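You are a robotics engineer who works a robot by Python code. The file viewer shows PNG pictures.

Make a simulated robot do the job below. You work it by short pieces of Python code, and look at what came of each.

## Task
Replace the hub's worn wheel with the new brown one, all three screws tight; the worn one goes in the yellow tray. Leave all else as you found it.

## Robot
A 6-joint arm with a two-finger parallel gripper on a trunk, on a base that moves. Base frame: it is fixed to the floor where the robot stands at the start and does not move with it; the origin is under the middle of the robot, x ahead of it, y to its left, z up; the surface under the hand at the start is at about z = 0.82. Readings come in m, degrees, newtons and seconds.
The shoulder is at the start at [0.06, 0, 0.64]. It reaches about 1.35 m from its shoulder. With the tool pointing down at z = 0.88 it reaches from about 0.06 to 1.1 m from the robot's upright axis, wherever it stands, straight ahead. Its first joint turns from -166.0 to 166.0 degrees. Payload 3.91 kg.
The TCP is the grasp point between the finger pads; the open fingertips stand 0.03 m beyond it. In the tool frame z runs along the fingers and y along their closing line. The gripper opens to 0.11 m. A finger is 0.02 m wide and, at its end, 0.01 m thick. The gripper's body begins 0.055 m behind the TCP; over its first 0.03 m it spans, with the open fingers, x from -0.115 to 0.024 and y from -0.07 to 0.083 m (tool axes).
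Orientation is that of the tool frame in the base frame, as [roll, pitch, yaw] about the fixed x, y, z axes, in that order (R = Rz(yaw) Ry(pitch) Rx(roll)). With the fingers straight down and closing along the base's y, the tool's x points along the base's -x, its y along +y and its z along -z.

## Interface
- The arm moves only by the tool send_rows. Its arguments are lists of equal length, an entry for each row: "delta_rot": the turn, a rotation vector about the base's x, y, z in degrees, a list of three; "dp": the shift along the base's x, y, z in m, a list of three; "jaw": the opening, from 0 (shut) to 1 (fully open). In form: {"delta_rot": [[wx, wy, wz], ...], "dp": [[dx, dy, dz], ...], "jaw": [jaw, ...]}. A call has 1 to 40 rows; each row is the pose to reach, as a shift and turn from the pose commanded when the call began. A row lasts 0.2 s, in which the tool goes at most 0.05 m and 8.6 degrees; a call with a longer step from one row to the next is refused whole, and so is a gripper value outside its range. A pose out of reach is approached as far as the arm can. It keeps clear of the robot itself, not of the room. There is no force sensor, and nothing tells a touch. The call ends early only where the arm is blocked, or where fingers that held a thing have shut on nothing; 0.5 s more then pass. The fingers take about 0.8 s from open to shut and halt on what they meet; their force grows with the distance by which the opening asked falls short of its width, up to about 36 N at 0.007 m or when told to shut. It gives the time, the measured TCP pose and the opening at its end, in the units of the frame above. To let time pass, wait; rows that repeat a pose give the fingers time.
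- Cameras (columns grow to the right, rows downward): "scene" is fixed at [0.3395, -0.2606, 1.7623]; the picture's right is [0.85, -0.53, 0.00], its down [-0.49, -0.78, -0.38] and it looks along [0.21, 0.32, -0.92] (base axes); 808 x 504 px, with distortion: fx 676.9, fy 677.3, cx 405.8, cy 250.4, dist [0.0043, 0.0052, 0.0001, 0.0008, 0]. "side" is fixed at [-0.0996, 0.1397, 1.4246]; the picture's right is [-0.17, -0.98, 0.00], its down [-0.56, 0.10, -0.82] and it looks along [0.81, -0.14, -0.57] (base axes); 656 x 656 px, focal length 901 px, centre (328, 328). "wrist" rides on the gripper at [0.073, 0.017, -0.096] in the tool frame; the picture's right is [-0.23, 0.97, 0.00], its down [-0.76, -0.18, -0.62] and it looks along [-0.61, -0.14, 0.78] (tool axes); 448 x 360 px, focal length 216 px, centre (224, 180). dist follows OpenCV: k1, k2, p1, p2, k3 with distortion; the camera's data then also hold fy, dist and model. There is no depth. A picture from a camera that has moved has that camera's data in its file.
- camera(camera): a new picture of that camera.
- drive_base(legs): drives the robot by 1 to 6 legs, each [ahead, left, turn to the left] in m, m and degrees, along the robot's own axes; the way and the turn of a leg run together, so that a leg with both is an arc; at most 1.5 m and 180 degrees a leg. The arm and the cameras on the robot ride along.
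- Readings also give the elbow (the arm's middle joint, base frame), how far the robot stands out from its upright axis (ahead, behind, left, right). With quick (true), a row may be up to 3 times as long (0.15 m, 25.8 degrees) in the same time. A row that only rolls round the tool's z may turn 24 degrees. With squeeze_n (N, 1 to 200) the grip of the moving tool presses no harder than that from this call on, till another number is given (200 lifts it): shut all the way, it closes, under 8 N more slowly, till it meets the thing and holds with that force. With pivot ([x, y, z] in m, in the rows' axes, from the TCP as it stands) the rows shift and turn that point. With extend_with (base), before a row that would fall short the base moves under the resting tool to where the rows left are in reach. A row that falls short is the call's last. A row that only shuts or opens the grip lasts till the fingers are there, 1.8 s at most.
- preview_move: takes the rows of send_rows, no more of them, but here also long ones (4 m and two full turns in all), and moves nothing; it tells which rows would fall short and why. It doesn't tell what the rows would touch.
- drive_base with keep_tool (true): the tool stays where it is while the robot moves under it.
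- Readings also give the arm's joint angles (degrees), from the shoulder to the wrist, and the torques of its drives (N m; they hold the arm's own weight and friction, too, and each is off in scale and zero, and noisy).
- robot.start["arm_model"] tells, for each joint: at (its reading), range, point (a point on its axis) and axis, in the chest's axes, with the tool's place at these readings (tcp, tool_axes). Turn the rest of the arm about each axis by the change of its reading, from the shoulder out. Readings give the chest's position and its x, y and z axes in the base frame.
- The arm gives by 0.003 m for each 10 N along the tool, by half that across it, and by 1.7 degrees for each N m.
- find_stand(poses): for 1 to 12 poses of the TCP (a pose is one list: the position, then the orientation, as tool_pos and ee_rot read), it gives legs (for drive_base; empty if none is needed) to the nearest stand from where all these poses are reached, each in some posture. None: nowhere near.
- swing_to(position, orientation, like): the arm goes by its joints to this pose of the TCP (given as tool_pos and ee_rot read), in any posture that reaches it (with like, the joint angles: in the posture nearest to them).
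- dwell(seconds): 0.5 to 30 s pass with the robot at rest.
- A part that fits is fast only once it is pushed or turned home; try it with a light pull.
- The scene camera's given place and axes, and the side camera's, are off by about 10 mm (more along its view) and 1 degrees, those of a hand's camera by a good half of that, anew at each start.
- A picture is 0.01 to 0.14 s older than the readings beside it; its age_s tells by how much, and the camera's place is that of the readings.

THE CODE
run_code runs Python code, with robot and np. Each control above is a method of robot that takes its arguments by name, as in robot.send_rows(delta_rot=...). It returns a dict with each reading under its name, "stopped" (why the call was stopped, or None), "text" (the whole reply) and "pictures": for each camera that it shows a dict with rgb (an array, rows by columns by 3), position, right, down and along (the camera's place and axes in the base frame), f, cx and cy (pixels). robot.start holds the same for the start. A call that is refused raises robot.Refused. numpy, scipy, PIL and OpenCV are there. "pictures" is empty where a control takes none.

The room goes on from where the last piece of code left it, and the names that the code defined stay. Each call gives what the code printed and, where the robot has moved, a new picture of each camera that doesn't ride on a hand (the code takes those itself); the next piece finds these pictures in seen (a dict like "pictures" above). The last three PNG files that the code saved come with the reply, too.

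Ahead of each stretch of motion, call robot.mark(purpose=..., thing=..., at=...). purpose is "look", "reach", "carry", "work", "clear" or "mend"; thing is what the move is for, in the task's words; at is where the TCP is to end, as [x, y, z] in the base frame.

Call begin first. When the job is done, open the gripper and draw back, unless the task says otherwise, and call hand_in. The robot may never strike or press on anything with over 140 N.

Request:
begin()

```text
The code runs in /workdir/runs/start0.
clock: 0.0
tool_pos: [0.5171, -0.4021, 1.0874]
ee_rot: [-179.9, -0.1, -180.0]
finger_gap: 0.1099
joint angles: [41.3, 1.2, 0.0, 87.2, 0.0, 91.5, -41.3]
joint torques: [0.82, -27.16, -1.88, -18.88, -0.06, 0.26, 0.17]
elbow: [0.1022, -0.0379, 1.2319]
robot x, y, heading: [-0.001, -0.0021, 0.1]
stands out: [0.634, 0.305, 0.305, 0.471]
chest position: [0.061, -0.0004, 0.6399]
chest axes: [[1.0, 0.0, -0.0026], [0.0, 1.0, 0.0014], [0.0026, -0.0014, 1.0]]
at 0 s; pictures: scene, side
```

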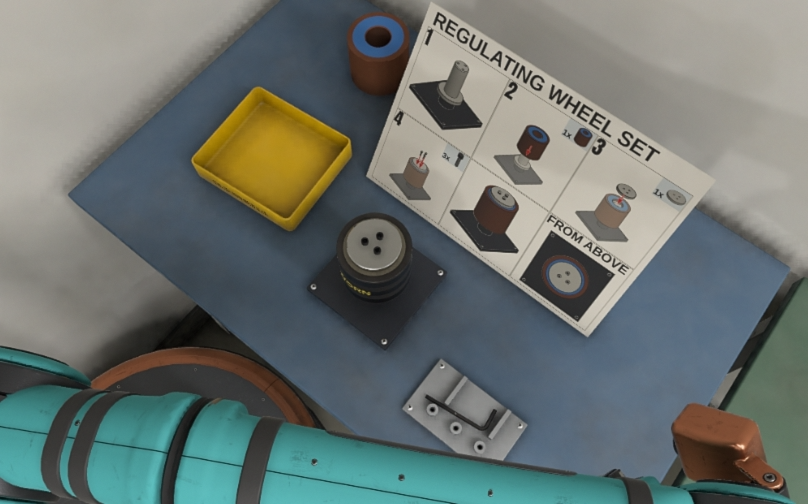

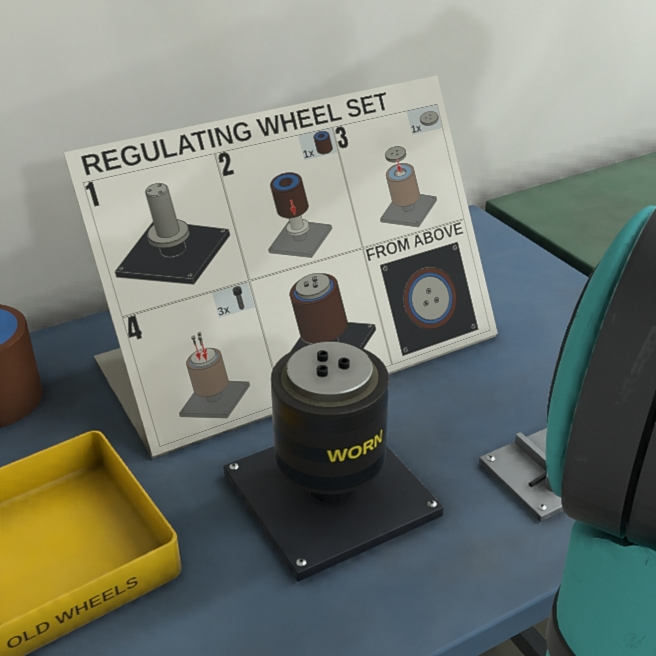

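```python
import numpy as np, cv2, json
from PIL import Image
s=robot.start
for k,v in s.items():
    if k not in('pictures',): print(k, v)
def show(im,name,box=None,sc=1):
    a=im if box is None else im[box[1]:box[3],box[0]:box[2]]
    a=cv2.resize(a,None,fx=sc,fy=sc,interpolation=cv2.INTER_CUBIC)
    Image.fromarray(a).save(name)
P0=s['pictures']
for k,p in P0.items(): print(k,{a:b for a,b in p.items() if a!='rgb'})
w=robot.camera(camera='wrist')
print(w['text'])
pw=w['pictures']['wrist']; print({a:b for a,b in pw.items() if a!='rgb'})
show(pw['rgb'],'w.png',sc=2)
show(P0['scene']['rgb'],'a.png',(380,340,540,480),7)
show(P0['scene']['rgb'],'b.png',(290,190,460,360),6)
```

```text
stopped None
text clock: 0.0
tool_pos: [0.5171, -0.4021, 1.0874]
ee_rot: [-179.9, -0.1, -180.0]
finger_gap: 0.1099
joint angles: [41.3, 1.2, 0.0, 87.2, 0.0, 91.5, -41.3]
joint torques: [0.82, -27.16, -1.88, -18.88, -0.06, 0.26, 0.17]
elbow: [0.1022, -0.0379, 1.2319]
robot x, y, heading: [-0.001, -0.0021, 0.1]
stands out: [0.634, 0.305, 0.305, 0.471]
chest position: [0.061, -0.0004, 0.6399]
chest axes: [[1.0, 0.0, -0.0026], [0.0, 1.0, 0.0014], [0.0026, -0.0014, 1.0]]
clock 0.0
tool_pos [0.5171, -0.4021, 1.0874]
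ee_rot [-179.9, -0.1, -180.0]
finger_gap 0.1099
joint angles [41.3, 1.2, 0.0, 87.2, 0.0, 91.5, -41.3]
joint torques [0.82, -27.16, -1.88, -18.88, -0.06, 0.26, 0.17]
elbow [0.1022, -0.0379, 1.2319]
robot x, y, heading [-0.001, -0.0021, 0.1]
stands out [0.634, 0.305, 0.305, 0.471]
chest position [0.061, -0.0004, 0.6399]
chest axes [[1.0, 0.0, -0.0026], [0.0, 1.0, 0.0014], [0.0026, -0.0014, 1.0]]
arm_model {'at': [41.34, 1.18, 0.0, 87.18, 0.03, 91.52, -41.34], 'range': [[-164.0, 164.0], [-84.0, 118.0], [0.0, 0.0], [2.0, 147.0], [-164.0, 164.0], [-115.0, 115.0], [-172.0, 172.0]], 'point': [[-0.0013, 0.0007, -0.1493], [-0.0017, 0.0009, 0.0007], [0.0006, -0.0013, 0.1785], [0.0407, -0.0369, 0.5926], [0.171, -0.1515, 0.6443], [0.4503, -0.3972, 0.656], [0.4506, -0.3973, 0.586]], 'axis': [[0.0026, -0.0014, -1.0], [0.6605, 0.7508, 0.0006], [0.0, 0.0, 0.0], [0.6605, 0.7508, 0.0006], [0.7505, -0.6602, 0.0315], [0.6605, 0.7509, 0.0011], [0.0045, -0.0025, -1.0]], 'slides': [False, False, False, False, False, False, False], 'tcp': [0.4512, -0.3977, 0.451], 'tool_axes': [[-1.0, -0.0001, -0.0045], [-0.0001, 1.0, -0.0025], [0.0045, -0.0025, -1.0]]}
scene {'position': array([ 0.3395, -0.2606,  1.7623]), 'right': array([ 0.8456, -0.5338,  0.    ]), 'down': array([-0.4929, -0.7807, -0.3842]), 'along': array([ 0.2051,  0.3248, -0.9233]), 'f': 676.9, 'cx': 405.8, 'cy': 250.4, 'fy': 677.3, 'dist': array([0.0043, 0.0052, 0.0001, 0.0008, 0.    ]), 'model': 'radial', 'age_s': 0.065}
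wrist {'position': array([ 0.4445, -0.3834,  1.1828]), 'right': array([0.2253, 0.9743, 0.0012]), 'down': array([ 0.7622, -0.177 ,  0.6227]), 'along': array([ 0.6069, -0.1393, -0.7824]), 'f': 216.0, 'cx': 224.0, 'cy': 180.0, 'age_s': 0.038}
side {'position': array([-0.0996,  0.1397,  1.4246]), 'right': array([-0.1733, -0.9849,  0.    ]), 'down': array([-0.5583,  0.0982, -0.8238]), 'along': array([ 0.8114, -0.1427, -0.5668]), 'f': 901.2, 'cx': 328.0, 'cy': 328.0, 'age_s': 0.111}
taken
{'position': array([ 0.4445, -0.3834,  1.1828]), 'right': array([0.2253, 0.9743, 0.0012]), 'down': array([ 0.7622, -0.177 ,  0.6227]), 'along': array([ 0.6069, -0.1393, -0.7824]), 'f': 216.0, 'cx': 224.0, 'cy': 180.0, 'age_s': 0.038}
at 0 s; pictures: w.png, a.png, b.png
```

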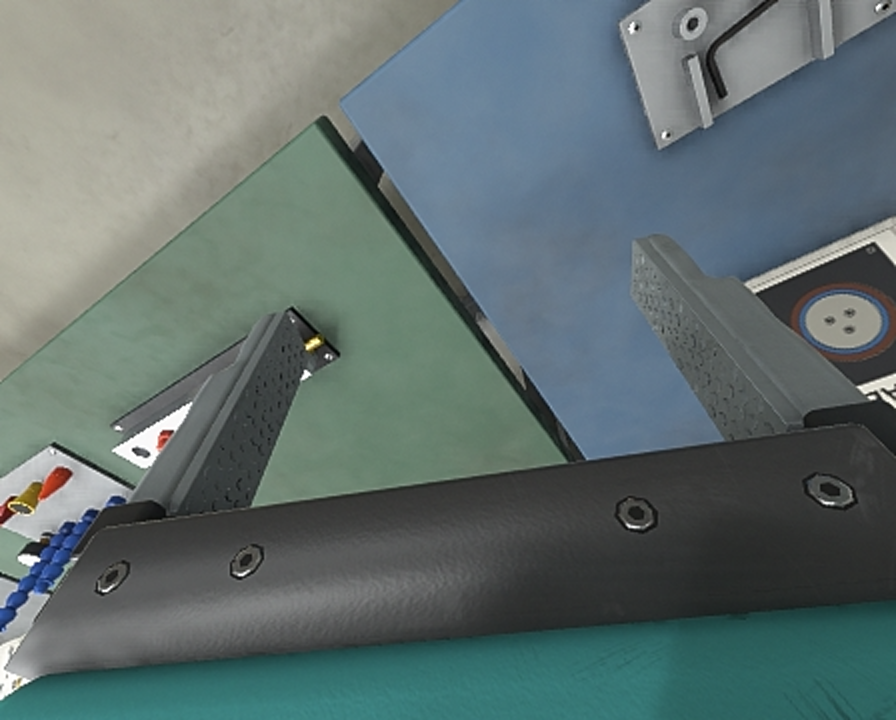

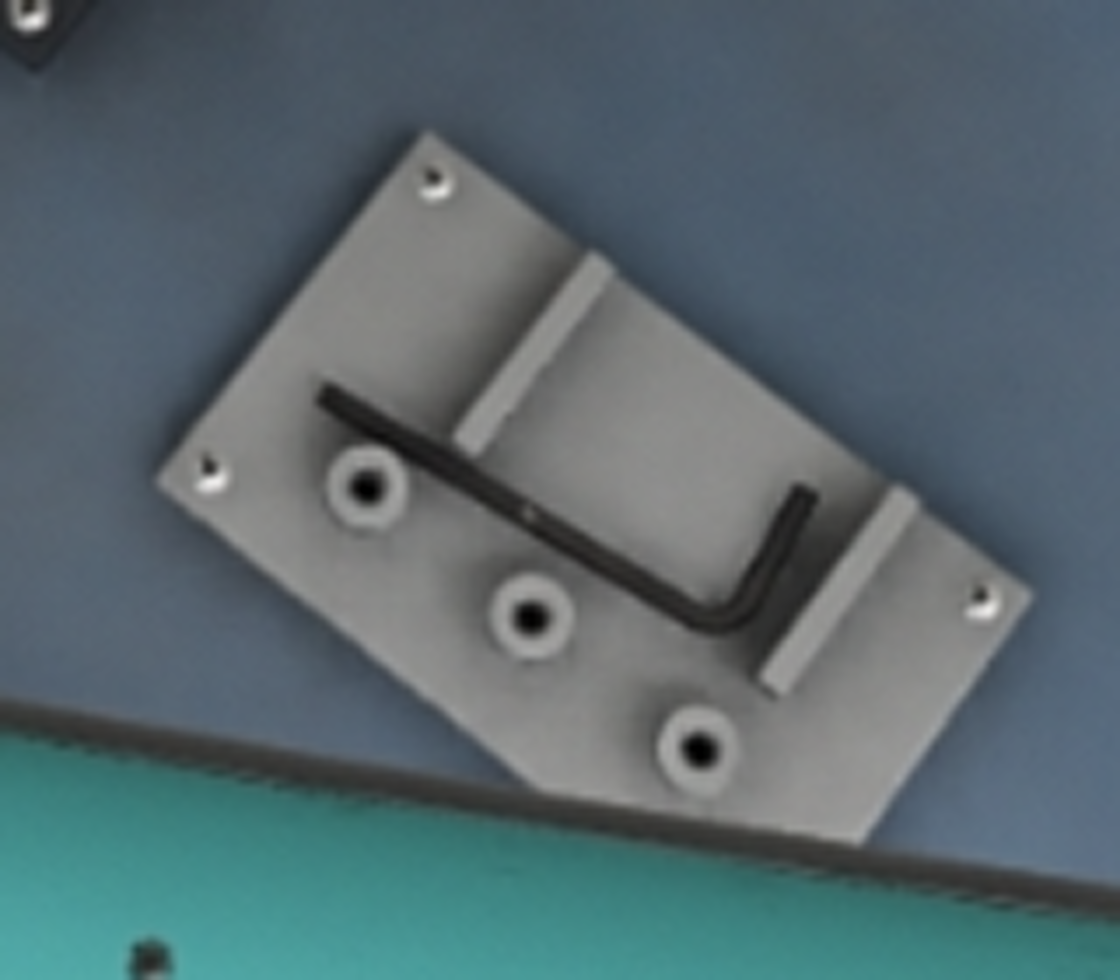

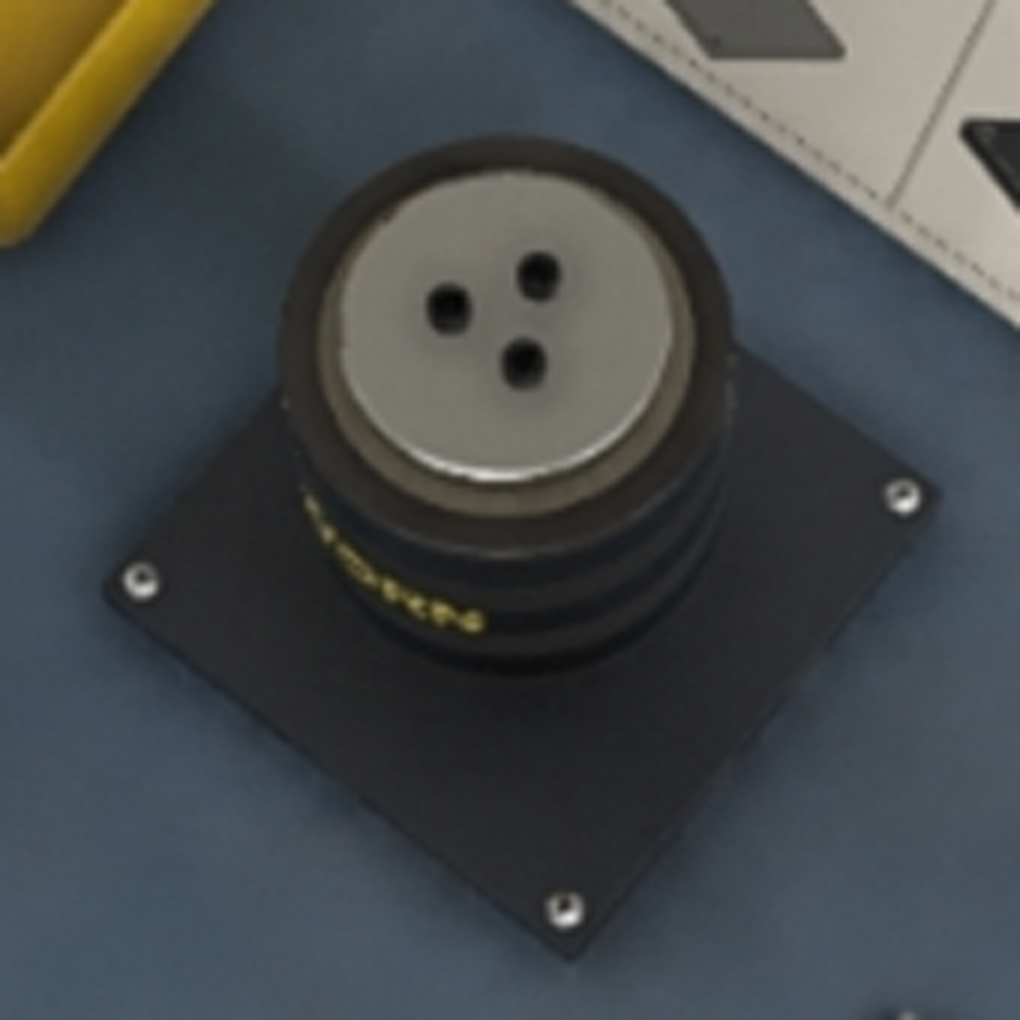

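```python
show(P0['side']['rgb'],'a.png',(220,320,450,590),4.5)
show(P0['side']['rgb'],'b.png',(60,70,500,460),3)
show(pw['rgb'],'w.png',(300,0,448,90),8)
```

```text
at 0 s; pictures: a.png, b.png, w.png
```

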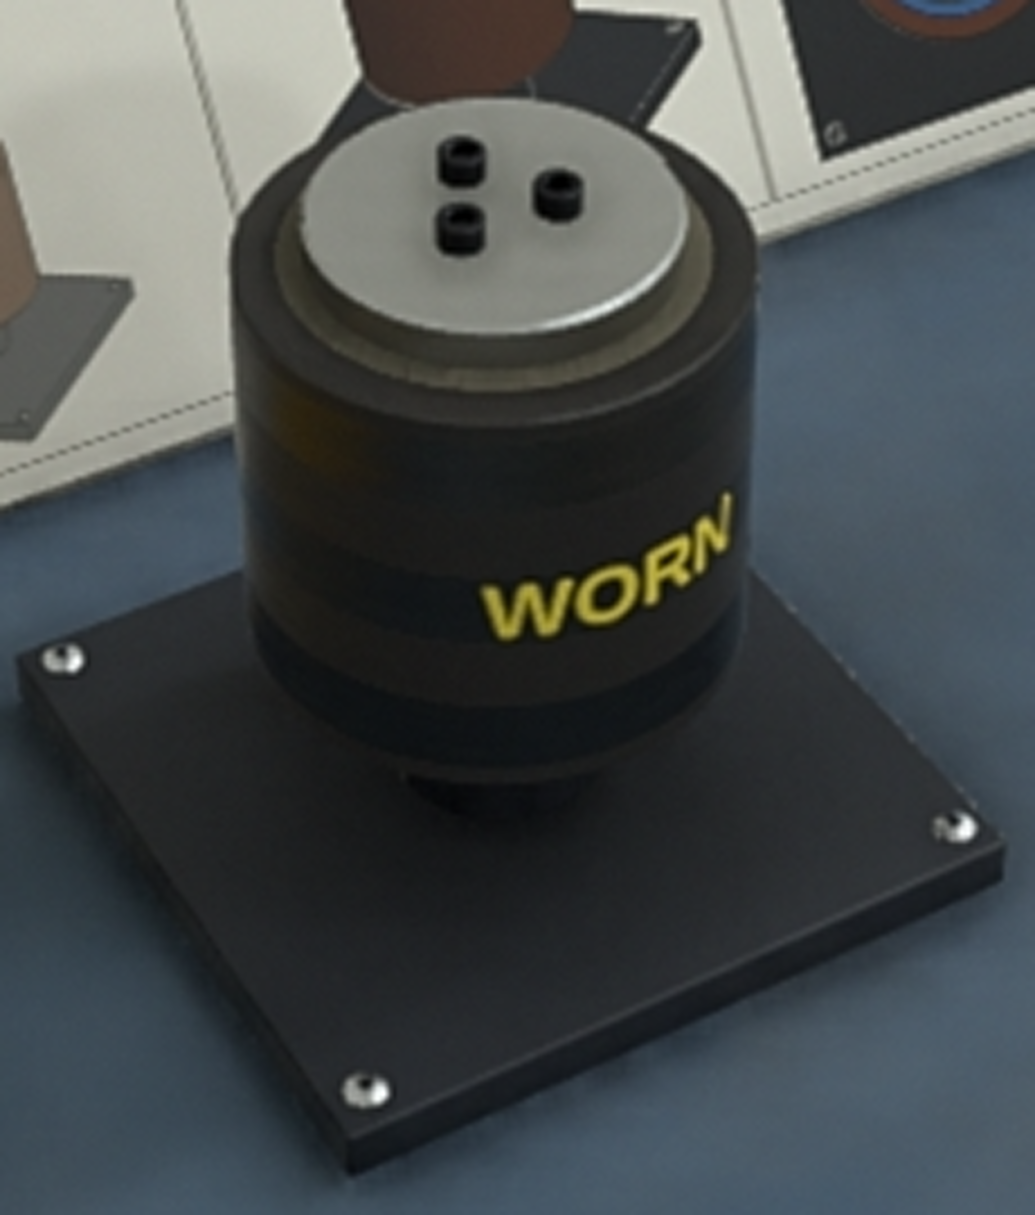

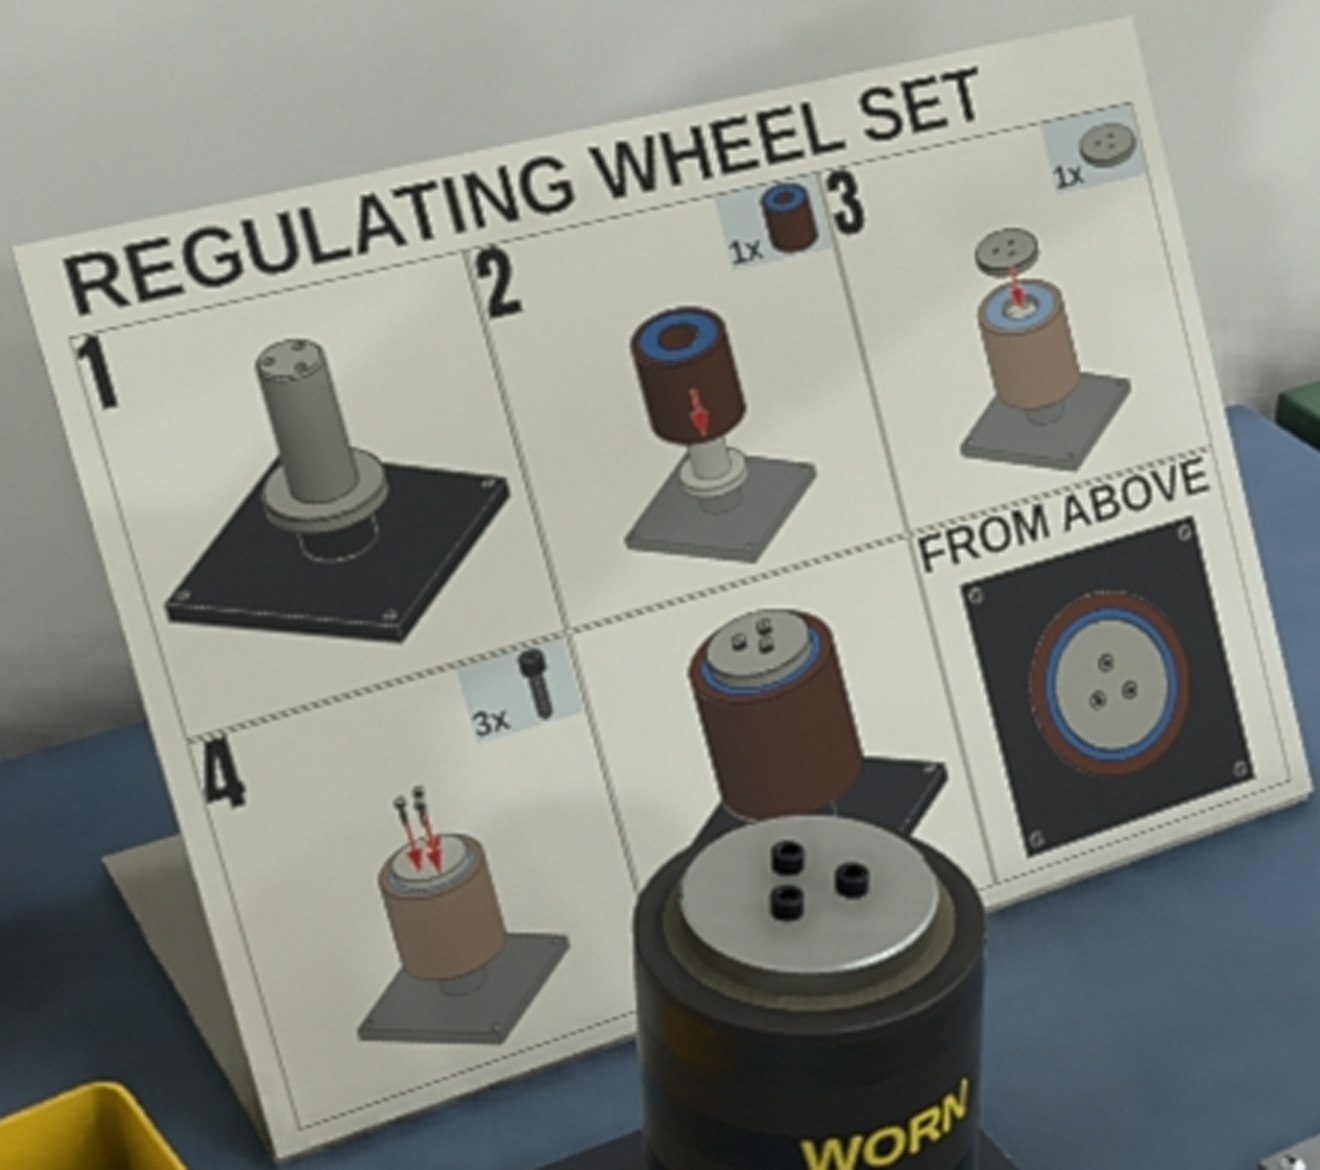

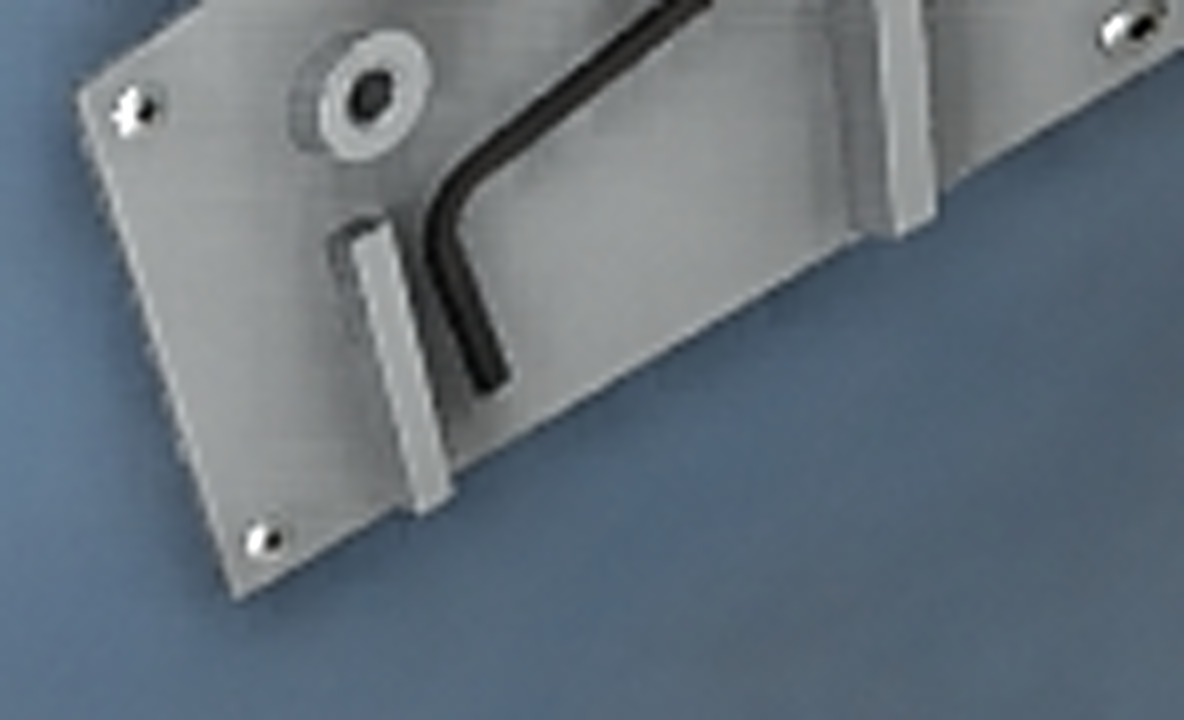

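```python
from scipy.spatial.transform import Rotation as Rot
from scipy.optimize import least_squares
np.set_printoptions(precision=4,suppress=True,linewidth=150)
def ray(p,u,v):
    if 'dist' in p:
        K=np.array([[p['f'],0,p['cx']],[0,p['fy'],p['cy']],[0,0,1]])
        x,y=cv2.undistortPoints(np.array([[[u,v]]],float),K,np.array(p['dist']))[0,0]
    else: x=(u-p['cx'])/p['f']; y=(v-p['cy'])/p['f']
    d=x*np.array(p['right'])+y*np.array(p['down'])+np.array(p['along'])
    return np.array(p['position']),d/np.linalg.norm(d)
def onz(p,u,v,z):
    o,d=ray(p,u,v); return o+d*(z-o[2])/d[2]
def tri(*obs):
    A=np.zeros((3,3));b=np.zeros(3);rs=[]
    for p,u,v in obs:
        o,d=ray(p,u,v);M=np.eye(3)-np.outer(d,d);A+=M;b+=M@o;rs.append((o,M))
    X=np.linalg.solve(A,b)
    return X,[round(float(np.linalg.norm(M@(X-o))),4) for o,M in rs]
def zc(box,sc): return lambda x,y:(box[0]+(x+.5)/sc-.5,box[1]+(y+.5)/sc-.5)
sa=zc((380,340),7); sb=zc((290,190),6); da=zc((220,320),4.5); wa=zc((300,0),8)
S,D,W=P0['scene'],P0['side'],pw
print('hub plate screws')
for a,b in [((141,580),(62,658)),((565,908),(955,826)),]:
    pass
print(tri((S,*sb(141,580)),(D,*da(367,1088))))
print(tri((S,*sb(565,908)),(D,*da(955,826))))
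print('screws')
print(tri((S,*sb(449,307)),(D,*da(461,216))))
print(tri((S,*sb(539,273)),(D,*da(462,150))))
print(tri((S,*sb(523,361)),(D,*da(560,182))))
print('rack')
print(tri((S,*sa(434,182)),(W,*wa(1133,27))))
print(tri((S,*sa(981,598)),(W,*wa(266,539))))
print('boss',tri((S,*sa(699,749)),(W,*wa(374,96))))
print('keyend',tri((S,*sa(806,488)),(W,*wa(493,387))))
print('rib',tri((S,*sa(905,493)),(W,*wa(435,503))),tri((S,*sa(770,688)),(W,*wa(372,230))),tri((S,*sa(601,260)),(W,*wa(915,225))))
print('rack side',tri((S,*sa(434,182)),(D,492,458)),tri((S,*sa(210,472)),(D,543,508)))
show(P0['side']['rgb'],'a.png',(470,410,570,530),9)
show(P0['scene']['rgb'],'b.png',(180,0,440,240),4.5)
```

```text
hub plate screws
(array([0.3979, 0.0789, 0.8516]), [0.005, 0.005])
(array([ 0.4408, -0.043 ,  0.8536]), [0.0049, 0.0049])
screws
(array([0.473 , 0.0468, 0.9889]), [0.0033, 0.0033])
(array([0.4927, 0.0433, 0.9889]), [0.0034, 0.0034])
(array([0.4794, 0.0278, 0.9895]), [0.0036, 0.0036])
rack
(array([ 0.5011, -0.1035,  0.8155]), [0.0027, 0.0027])
(array([ 0.5512, -0.2294,  0.8   ]), [0.0043, 0.0043])
boss (array([ 0.4833, -0.2229,  0.8124]), [0.0021, 0.0021])
keyend (array([ 0.5324, -0.1933,  0.807 ]), [0.0038, 0.0038])
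rib (array([ 0.547 , -0.2056,  0.8166]), [0.0044, 0.0044]) (array([ 0.5021, -0.221 ,  0.8126]), [0.0027, 0.0027]) (array([ 0.5198, -0.1359,  0.8239]), [0.0033, 0.0033])
rack side (array([ 0.4892, -0.114 ,  0.8515]), [0.0053, 0.0053]) (array([ 0.4223, -0.1377,  0.8498]), [0.0057, 0.0057])
at 0 s; pictures: a.png, b.png
```

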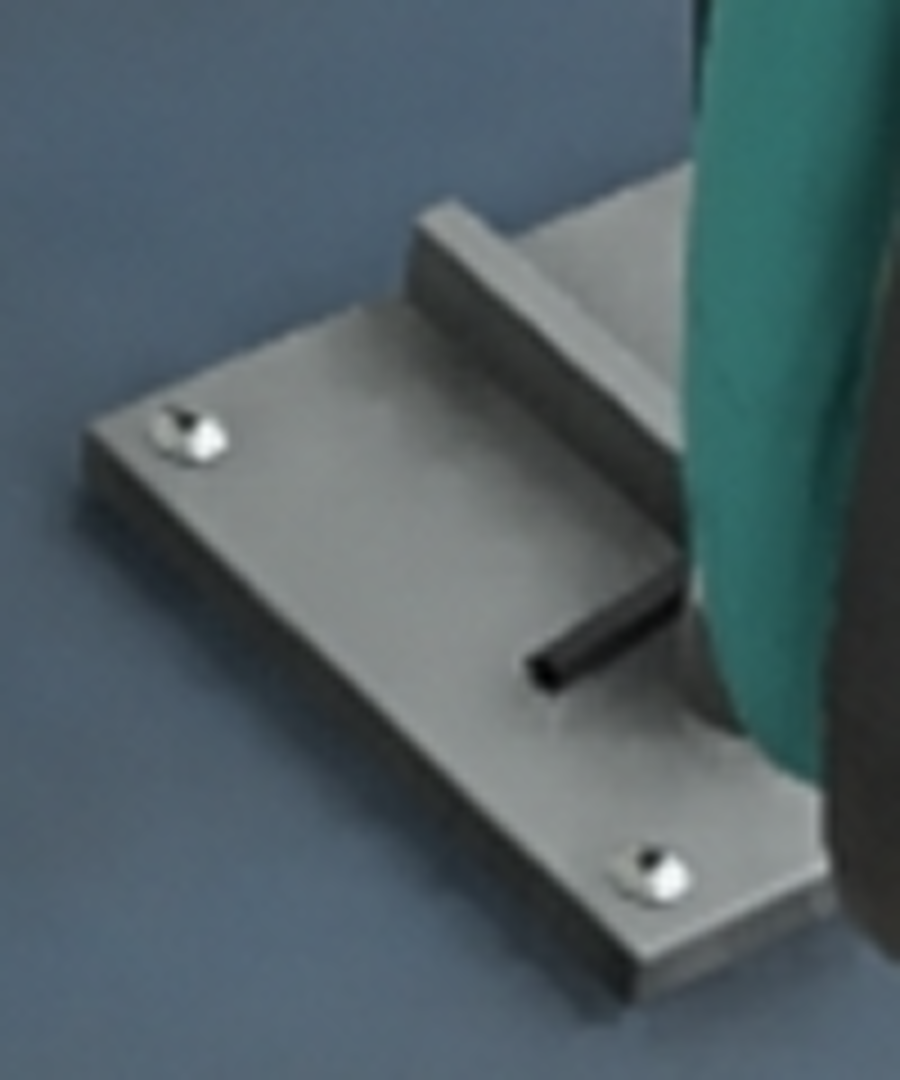

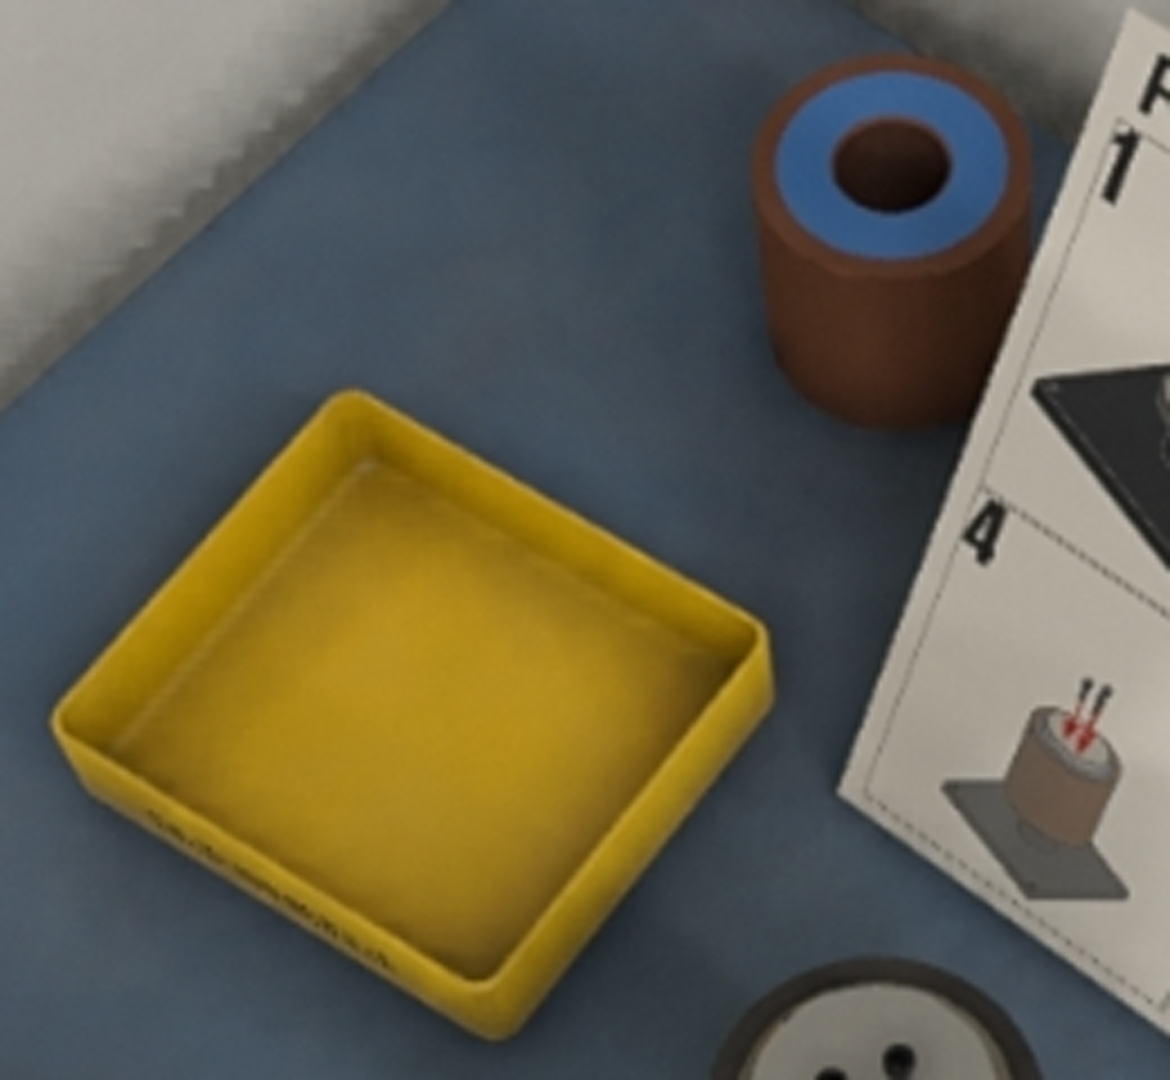

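```python
import time, pickle
R0=np.diag([-1.,1,-1])
def Rz(a): return Rot.from_euler('z',a,degrees=True).as_matrix()
def Rv(v): return Rot.from_rotvec(np.array(v,float),degrees=True).as_matrix()
def RT(psi): return Rz(psi)@R0
def eul(e): return Rot.from_euler('xyz',e,degrees=True).as_matrix()
class St: pass
C=St(); C.p=np.array(s['tool_pos']); C.R=eul(s['ee_rot']); C.j=1.0; C.last=s
LOG=[]
def rows_of(poses):
    return dict(dp=[list(map(float,p-C.p)) for p,R,j in poses],
      delta_rot=[list(map(float,Rot.from_matrix(R@C.R.T).as_rotvec(degrees=True))) for p,R,j in poses],
      jaw=[float(np.clip(j,0,1)) for p,R,j in poses])
def brief(r):
    Rm=eul(r['ee_rot']); e=Rot.from_matrix(Rm@C.R.T).as_rotvec(degrees=True)
    print('t',r['clock'],'pos',r['tool_pos'],'err mm',np.round((np.array(r['tool_pos'])-C.p)*1e3,1),'rot',r['ee_rot'],'erot',np.round(e,2),'gap',r['finger_gap'],'stop',r['stopped'])
    print('   q',r['joint angles'],'tau',r['joint torques'])
def send(poses,verbose=True,**kw):
    for i in range(0,len(poses),40):
        ch=poses[i:i+40]
        r=robot.send_rows(**rows_of(ch),**kw)
        C.p,C.R,C.j=np.array(ch[-1][0]),np.array(ch[-1][1]),ch[-1][2]; C.last=r
        LOG.append((C.p.copy(),C.R.copy(),{k:v for k,v in r.items() if k!='pictures'}))
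        if r['stopped']:
            print(r['text']); break
    if verbose: brief(r)
    return r
def seg(a,b,v=0.035,w=7.0,n=None,ease=True):
    p0,Ra,j0=a;p1,Rb,j1=b
    rv=Rot.from_matrix(Rb@Ra.T).as_rotvec(degrees=True)
    if n is None: n=max(1,int(np.ceil(max(np.linalg.norm(np.array(p1)-p0)/v,np.linalg.norm(rv)/w))))
    out=[]
    for i in range(1,n+1):
        t=i/n
        out.append((p0+(np.array(p1)-p0)*t,Rv(rv*t)@Ra,j0+(j1-j0)*t))
    return out
def cur(): return (C.p.copy(),C.R.copy(),C.j)
def path(*wps):
    a=cur();out=[]
    for w in wps:
        p=np.array(w.get('p',a[0]),float);R=w.get('R',a[1]);j=w.get('j',a[2])
        out+=seg(a,(p,R,j),w.get('v',0.035),w.get('w',7.5),w.get('n'));a=(p,R,j)
    return out
V=[]
def snap(cams=('wrist',)):
    d={}
    for c in cams:
        d[c]=robot.camera(camera=c)['pictures'][c]
    d['p']=np.array(C.last['tool_pos']);d['R']=eul(C.last['ee_rot']);d['cp']=C.p.copy();d['cR']=C.R.copy();d['gap']=C.last['finger_gap'];d['q']=C.last['joint angles']
    V.append(d);print('view',len(V)-1);return d
snap(('wrist','scene','side'))
for n,uv in dict(longend=(325,392),elbow=(722,628),shortend=(806,488)).items(): print(n,onz(S,*sa(*uv),0.832))
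robot.mark(purpose='reach',thing='hex key',at=[0.475,-0.19,0.86])
r=send(path(dict(p=[0.495,-0.27,1.085],R=RT(65))))
print(r['text'], r['pictures'].keys())
v=snap(('wrist','scene','side'));show(v['wrist']['rgb'],'w.png',sc=2.5)
```

```text
view 0
longend [ 0.4548 -0.1296  0.832 ]
elbow [ 0.4947 -0.2078  0.832 ]
shortend [ 0.5236 -0.1948  0.832 ]
t 3.0 pos [0.4952, -0.2681, 1.0851] err mm [0.2 1.9 0.1] rot [-180.0, 0.1, -115.0] erot [ 0.09 -0.04  0.  ] gap 0.1099 stop None
   q [31.7, -8.2, 0.0, 96.9, 0.0, 91.1, -96.7] tau [0.84, -17.07, -2.06, -19.19, -0.04, 0.51, 0.19]
clock: 3.0
tool_pos: [0.4952, -0.2681, 1.0851]
ee_rot: [-180.0, 0.1, -115.0]
finger_gap: 0.1099
joint angles: [31.7, -8.2, 0.0, 96.9, 0.0, 91.1, -96.7]
joint torques: [0.84, -17.07, -2.06, -19.19, -0.04, 0.51, 0.19]
elbow: [0.0261, 0.019, 1.2325]
joints allow a turn about the tool's z of: [260.0, -70.0]
robot x, y, heading: [-0.001, -0.0021, 0.1]
stands out: [0.563, 0.305, 0.305, 0.353]
chest position: [0.0606, 0.0001, 0.64]
chest axes: [[1.0, 0.0, -0.0021], [0.0, 1.0, 0.0007], [0.0021, -0.0007, 1.0]] dict_keys([])
view 1
at 3 s; pictures: scene, side, w.png
```

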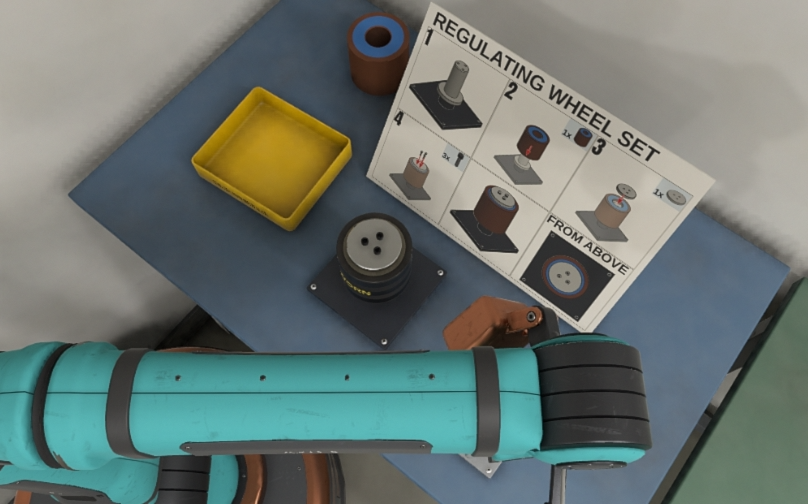

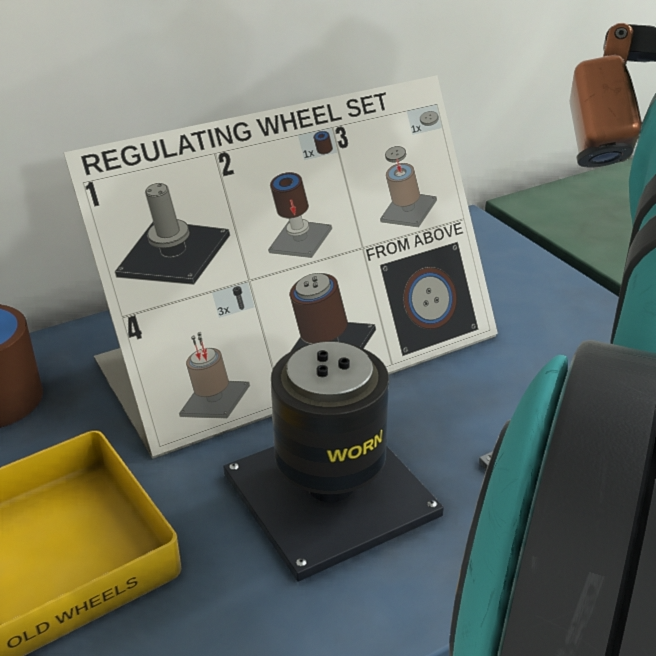

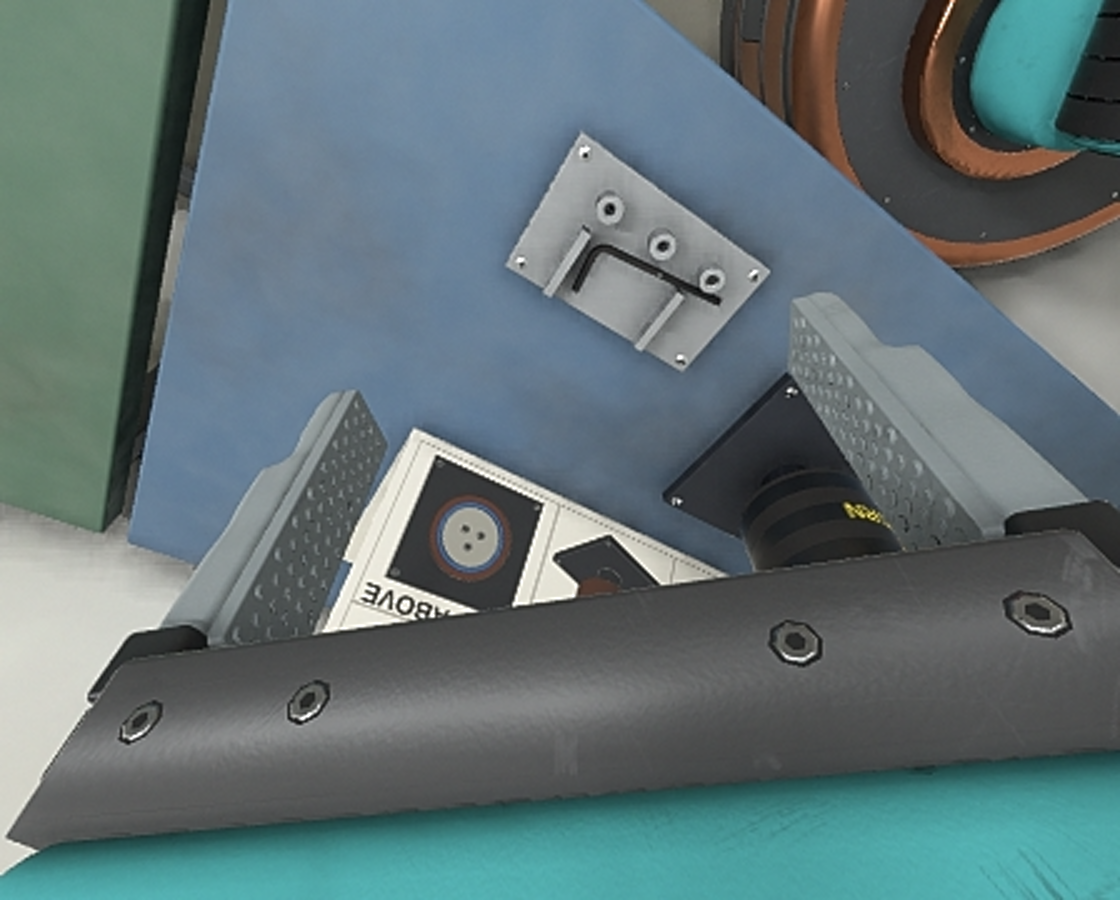

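```python
r=send(path(dict(p=[0.485,-0.195,0.975],R=RT(117),j=0.8)))
v=snap(('wrist','scene','side'));show(v['wrist']['rgb'],'w.png',sc=2.5)
show(v['wrist']['rgb'],'a.png',(130,30,330,190),6)
```

```text
t 4.8 pos [0.4817, -0.192, 0.9751] err mm [-3.3  3.   0.1] rot [179.9, 0.0, -63.0] erot [-0.05  0.09  0.  ] gap 0.088 stop None
   q [24.5, -12.7, 0.0, 112.5, -0.1, 80.2, -141.5] tau [1.15, -12.24, -1.77, -19.45, -0.02, 0.56, 0.18]
view 2
at 5 s; pictures: scene, side, w.png, a.png
```

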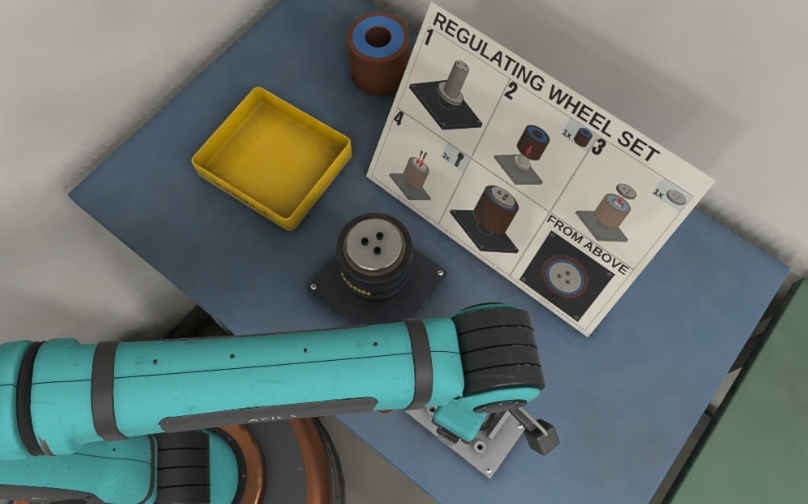

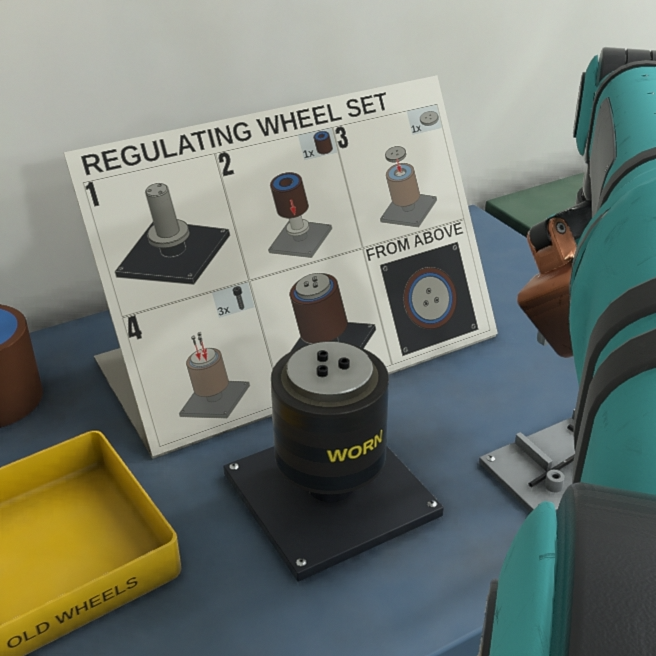

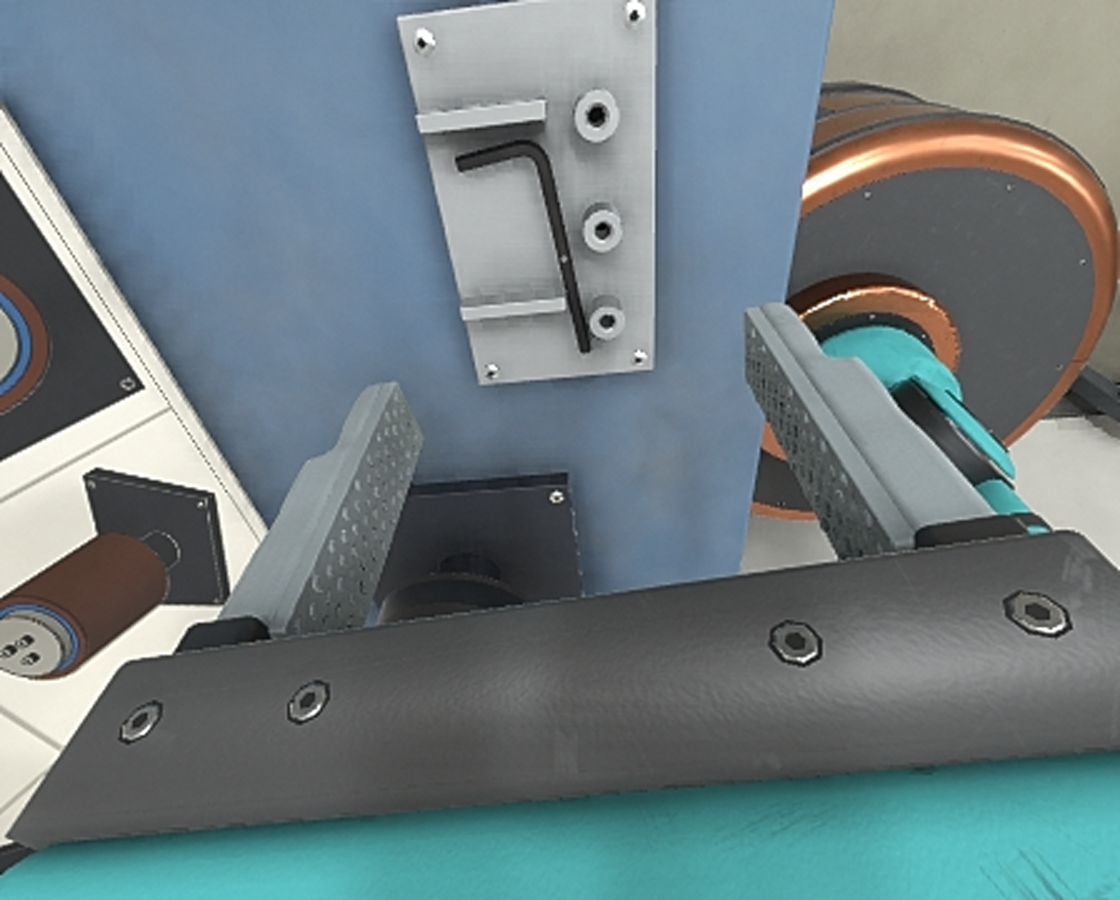

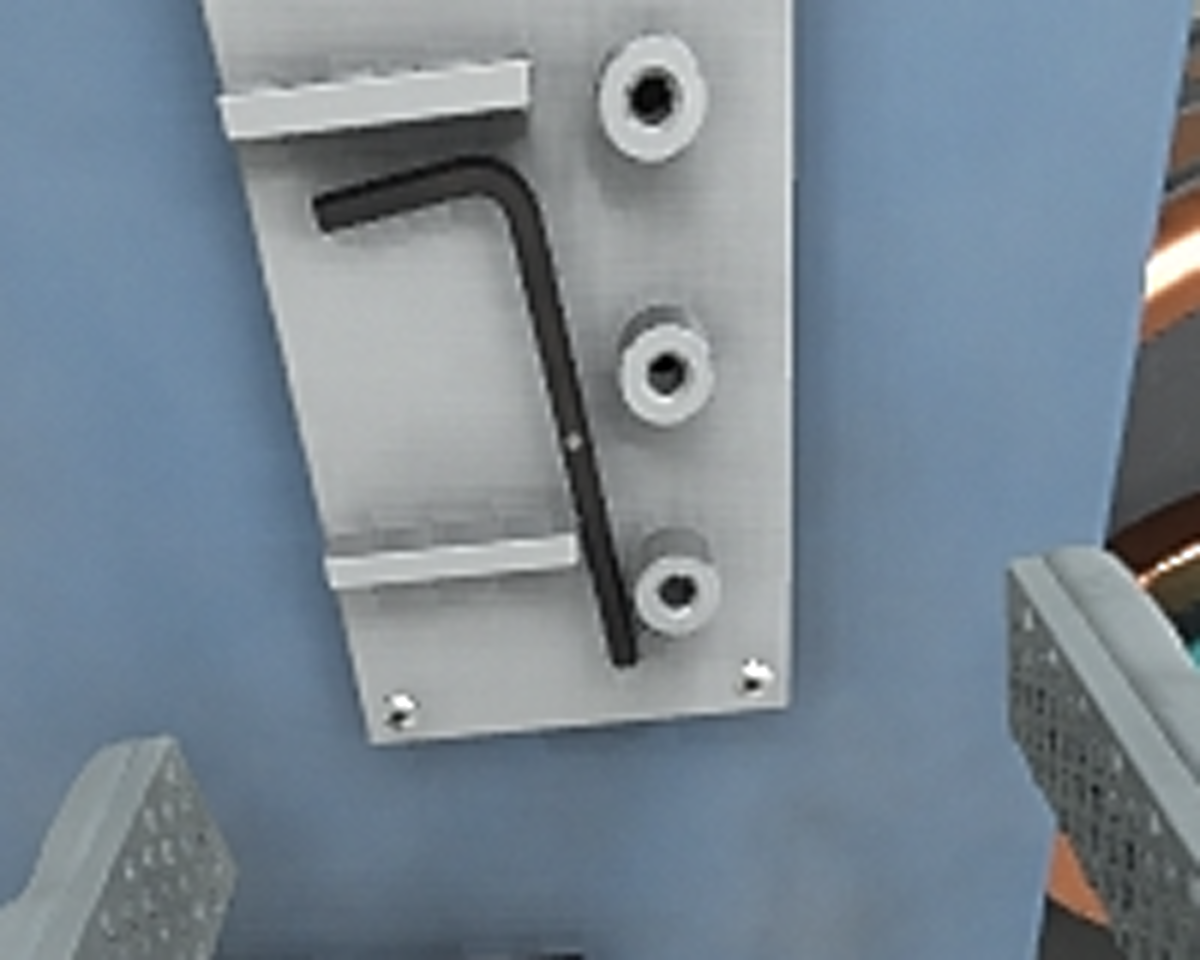

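```python
print(C.last['text'])
w=robot.camera(camera='wrist');print({k:v for k,v in w.items() if k!='pictures'})
for v in V:
    p=v['wrist'];print(v['R'].T@(p['position']-v['p']), v['R'].T@p['along'], v['R'].T@p['right'])
print([m for m in dir(robot) if not m.startswith('_')])
show(V[2]['side']['rgb'],'a.png',(470,410,590,520),9)
show(V[1]['wrist']['rgb'],'b.png',(190,40,330,210),7)
show(V[2]['wrist']['rgb'],'w.png',(140,0,290,210),6)
```

```text
clock: 4.8
tool_pos: [0.4817, -0.192, 0.9751]
ee_rot: [179.9, 0.0, -63.0]
finger_gap: 0.088
joint angles: [24.5, -12.7, 0.0, 112.5, -0.1, 80.2, -141.5]
joint torques: [1.15, -12.24, -1.77, -19.45, -0.02, 0.56, 0.18]
elbow: [-0.0165, 0.0352, 1.2278]
joints allow a turn about the tool's z of: [310.0, -30.0]
robot x, y, heading: [-0.001, -0.0021, 0.1]
stands out: [0.543, 0.305, 0.305, 0.305]
chest position: [0.0621, -0.0005, 0.6402]
chest axes: [[1.0, 0.0, -0.0018], [0.0, 1.0, 0.0004], [0.0018, -0.0004, 1.0]]
{'stopped': None, 'text': 'taken', 'taken': ''}
[ 0.0728  0.0185 -0.0953] [-0.6083 -0.1379  0.7816] [-0.2253  0.9743 -0.0033]
[ 0.0725  0.0177 -0.0964] [-0.6058 -0.143   0.7827] [-0.2289  0.9735  0.0007]
[ 0.0725  0.0173 -0.0953] [-0.607  -0.1415  0.782 ] [-0.2287  0.9735 -0.0013]
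['Refused', 'start']
at 5 s; pictures: a.png, b.png, w.png
```

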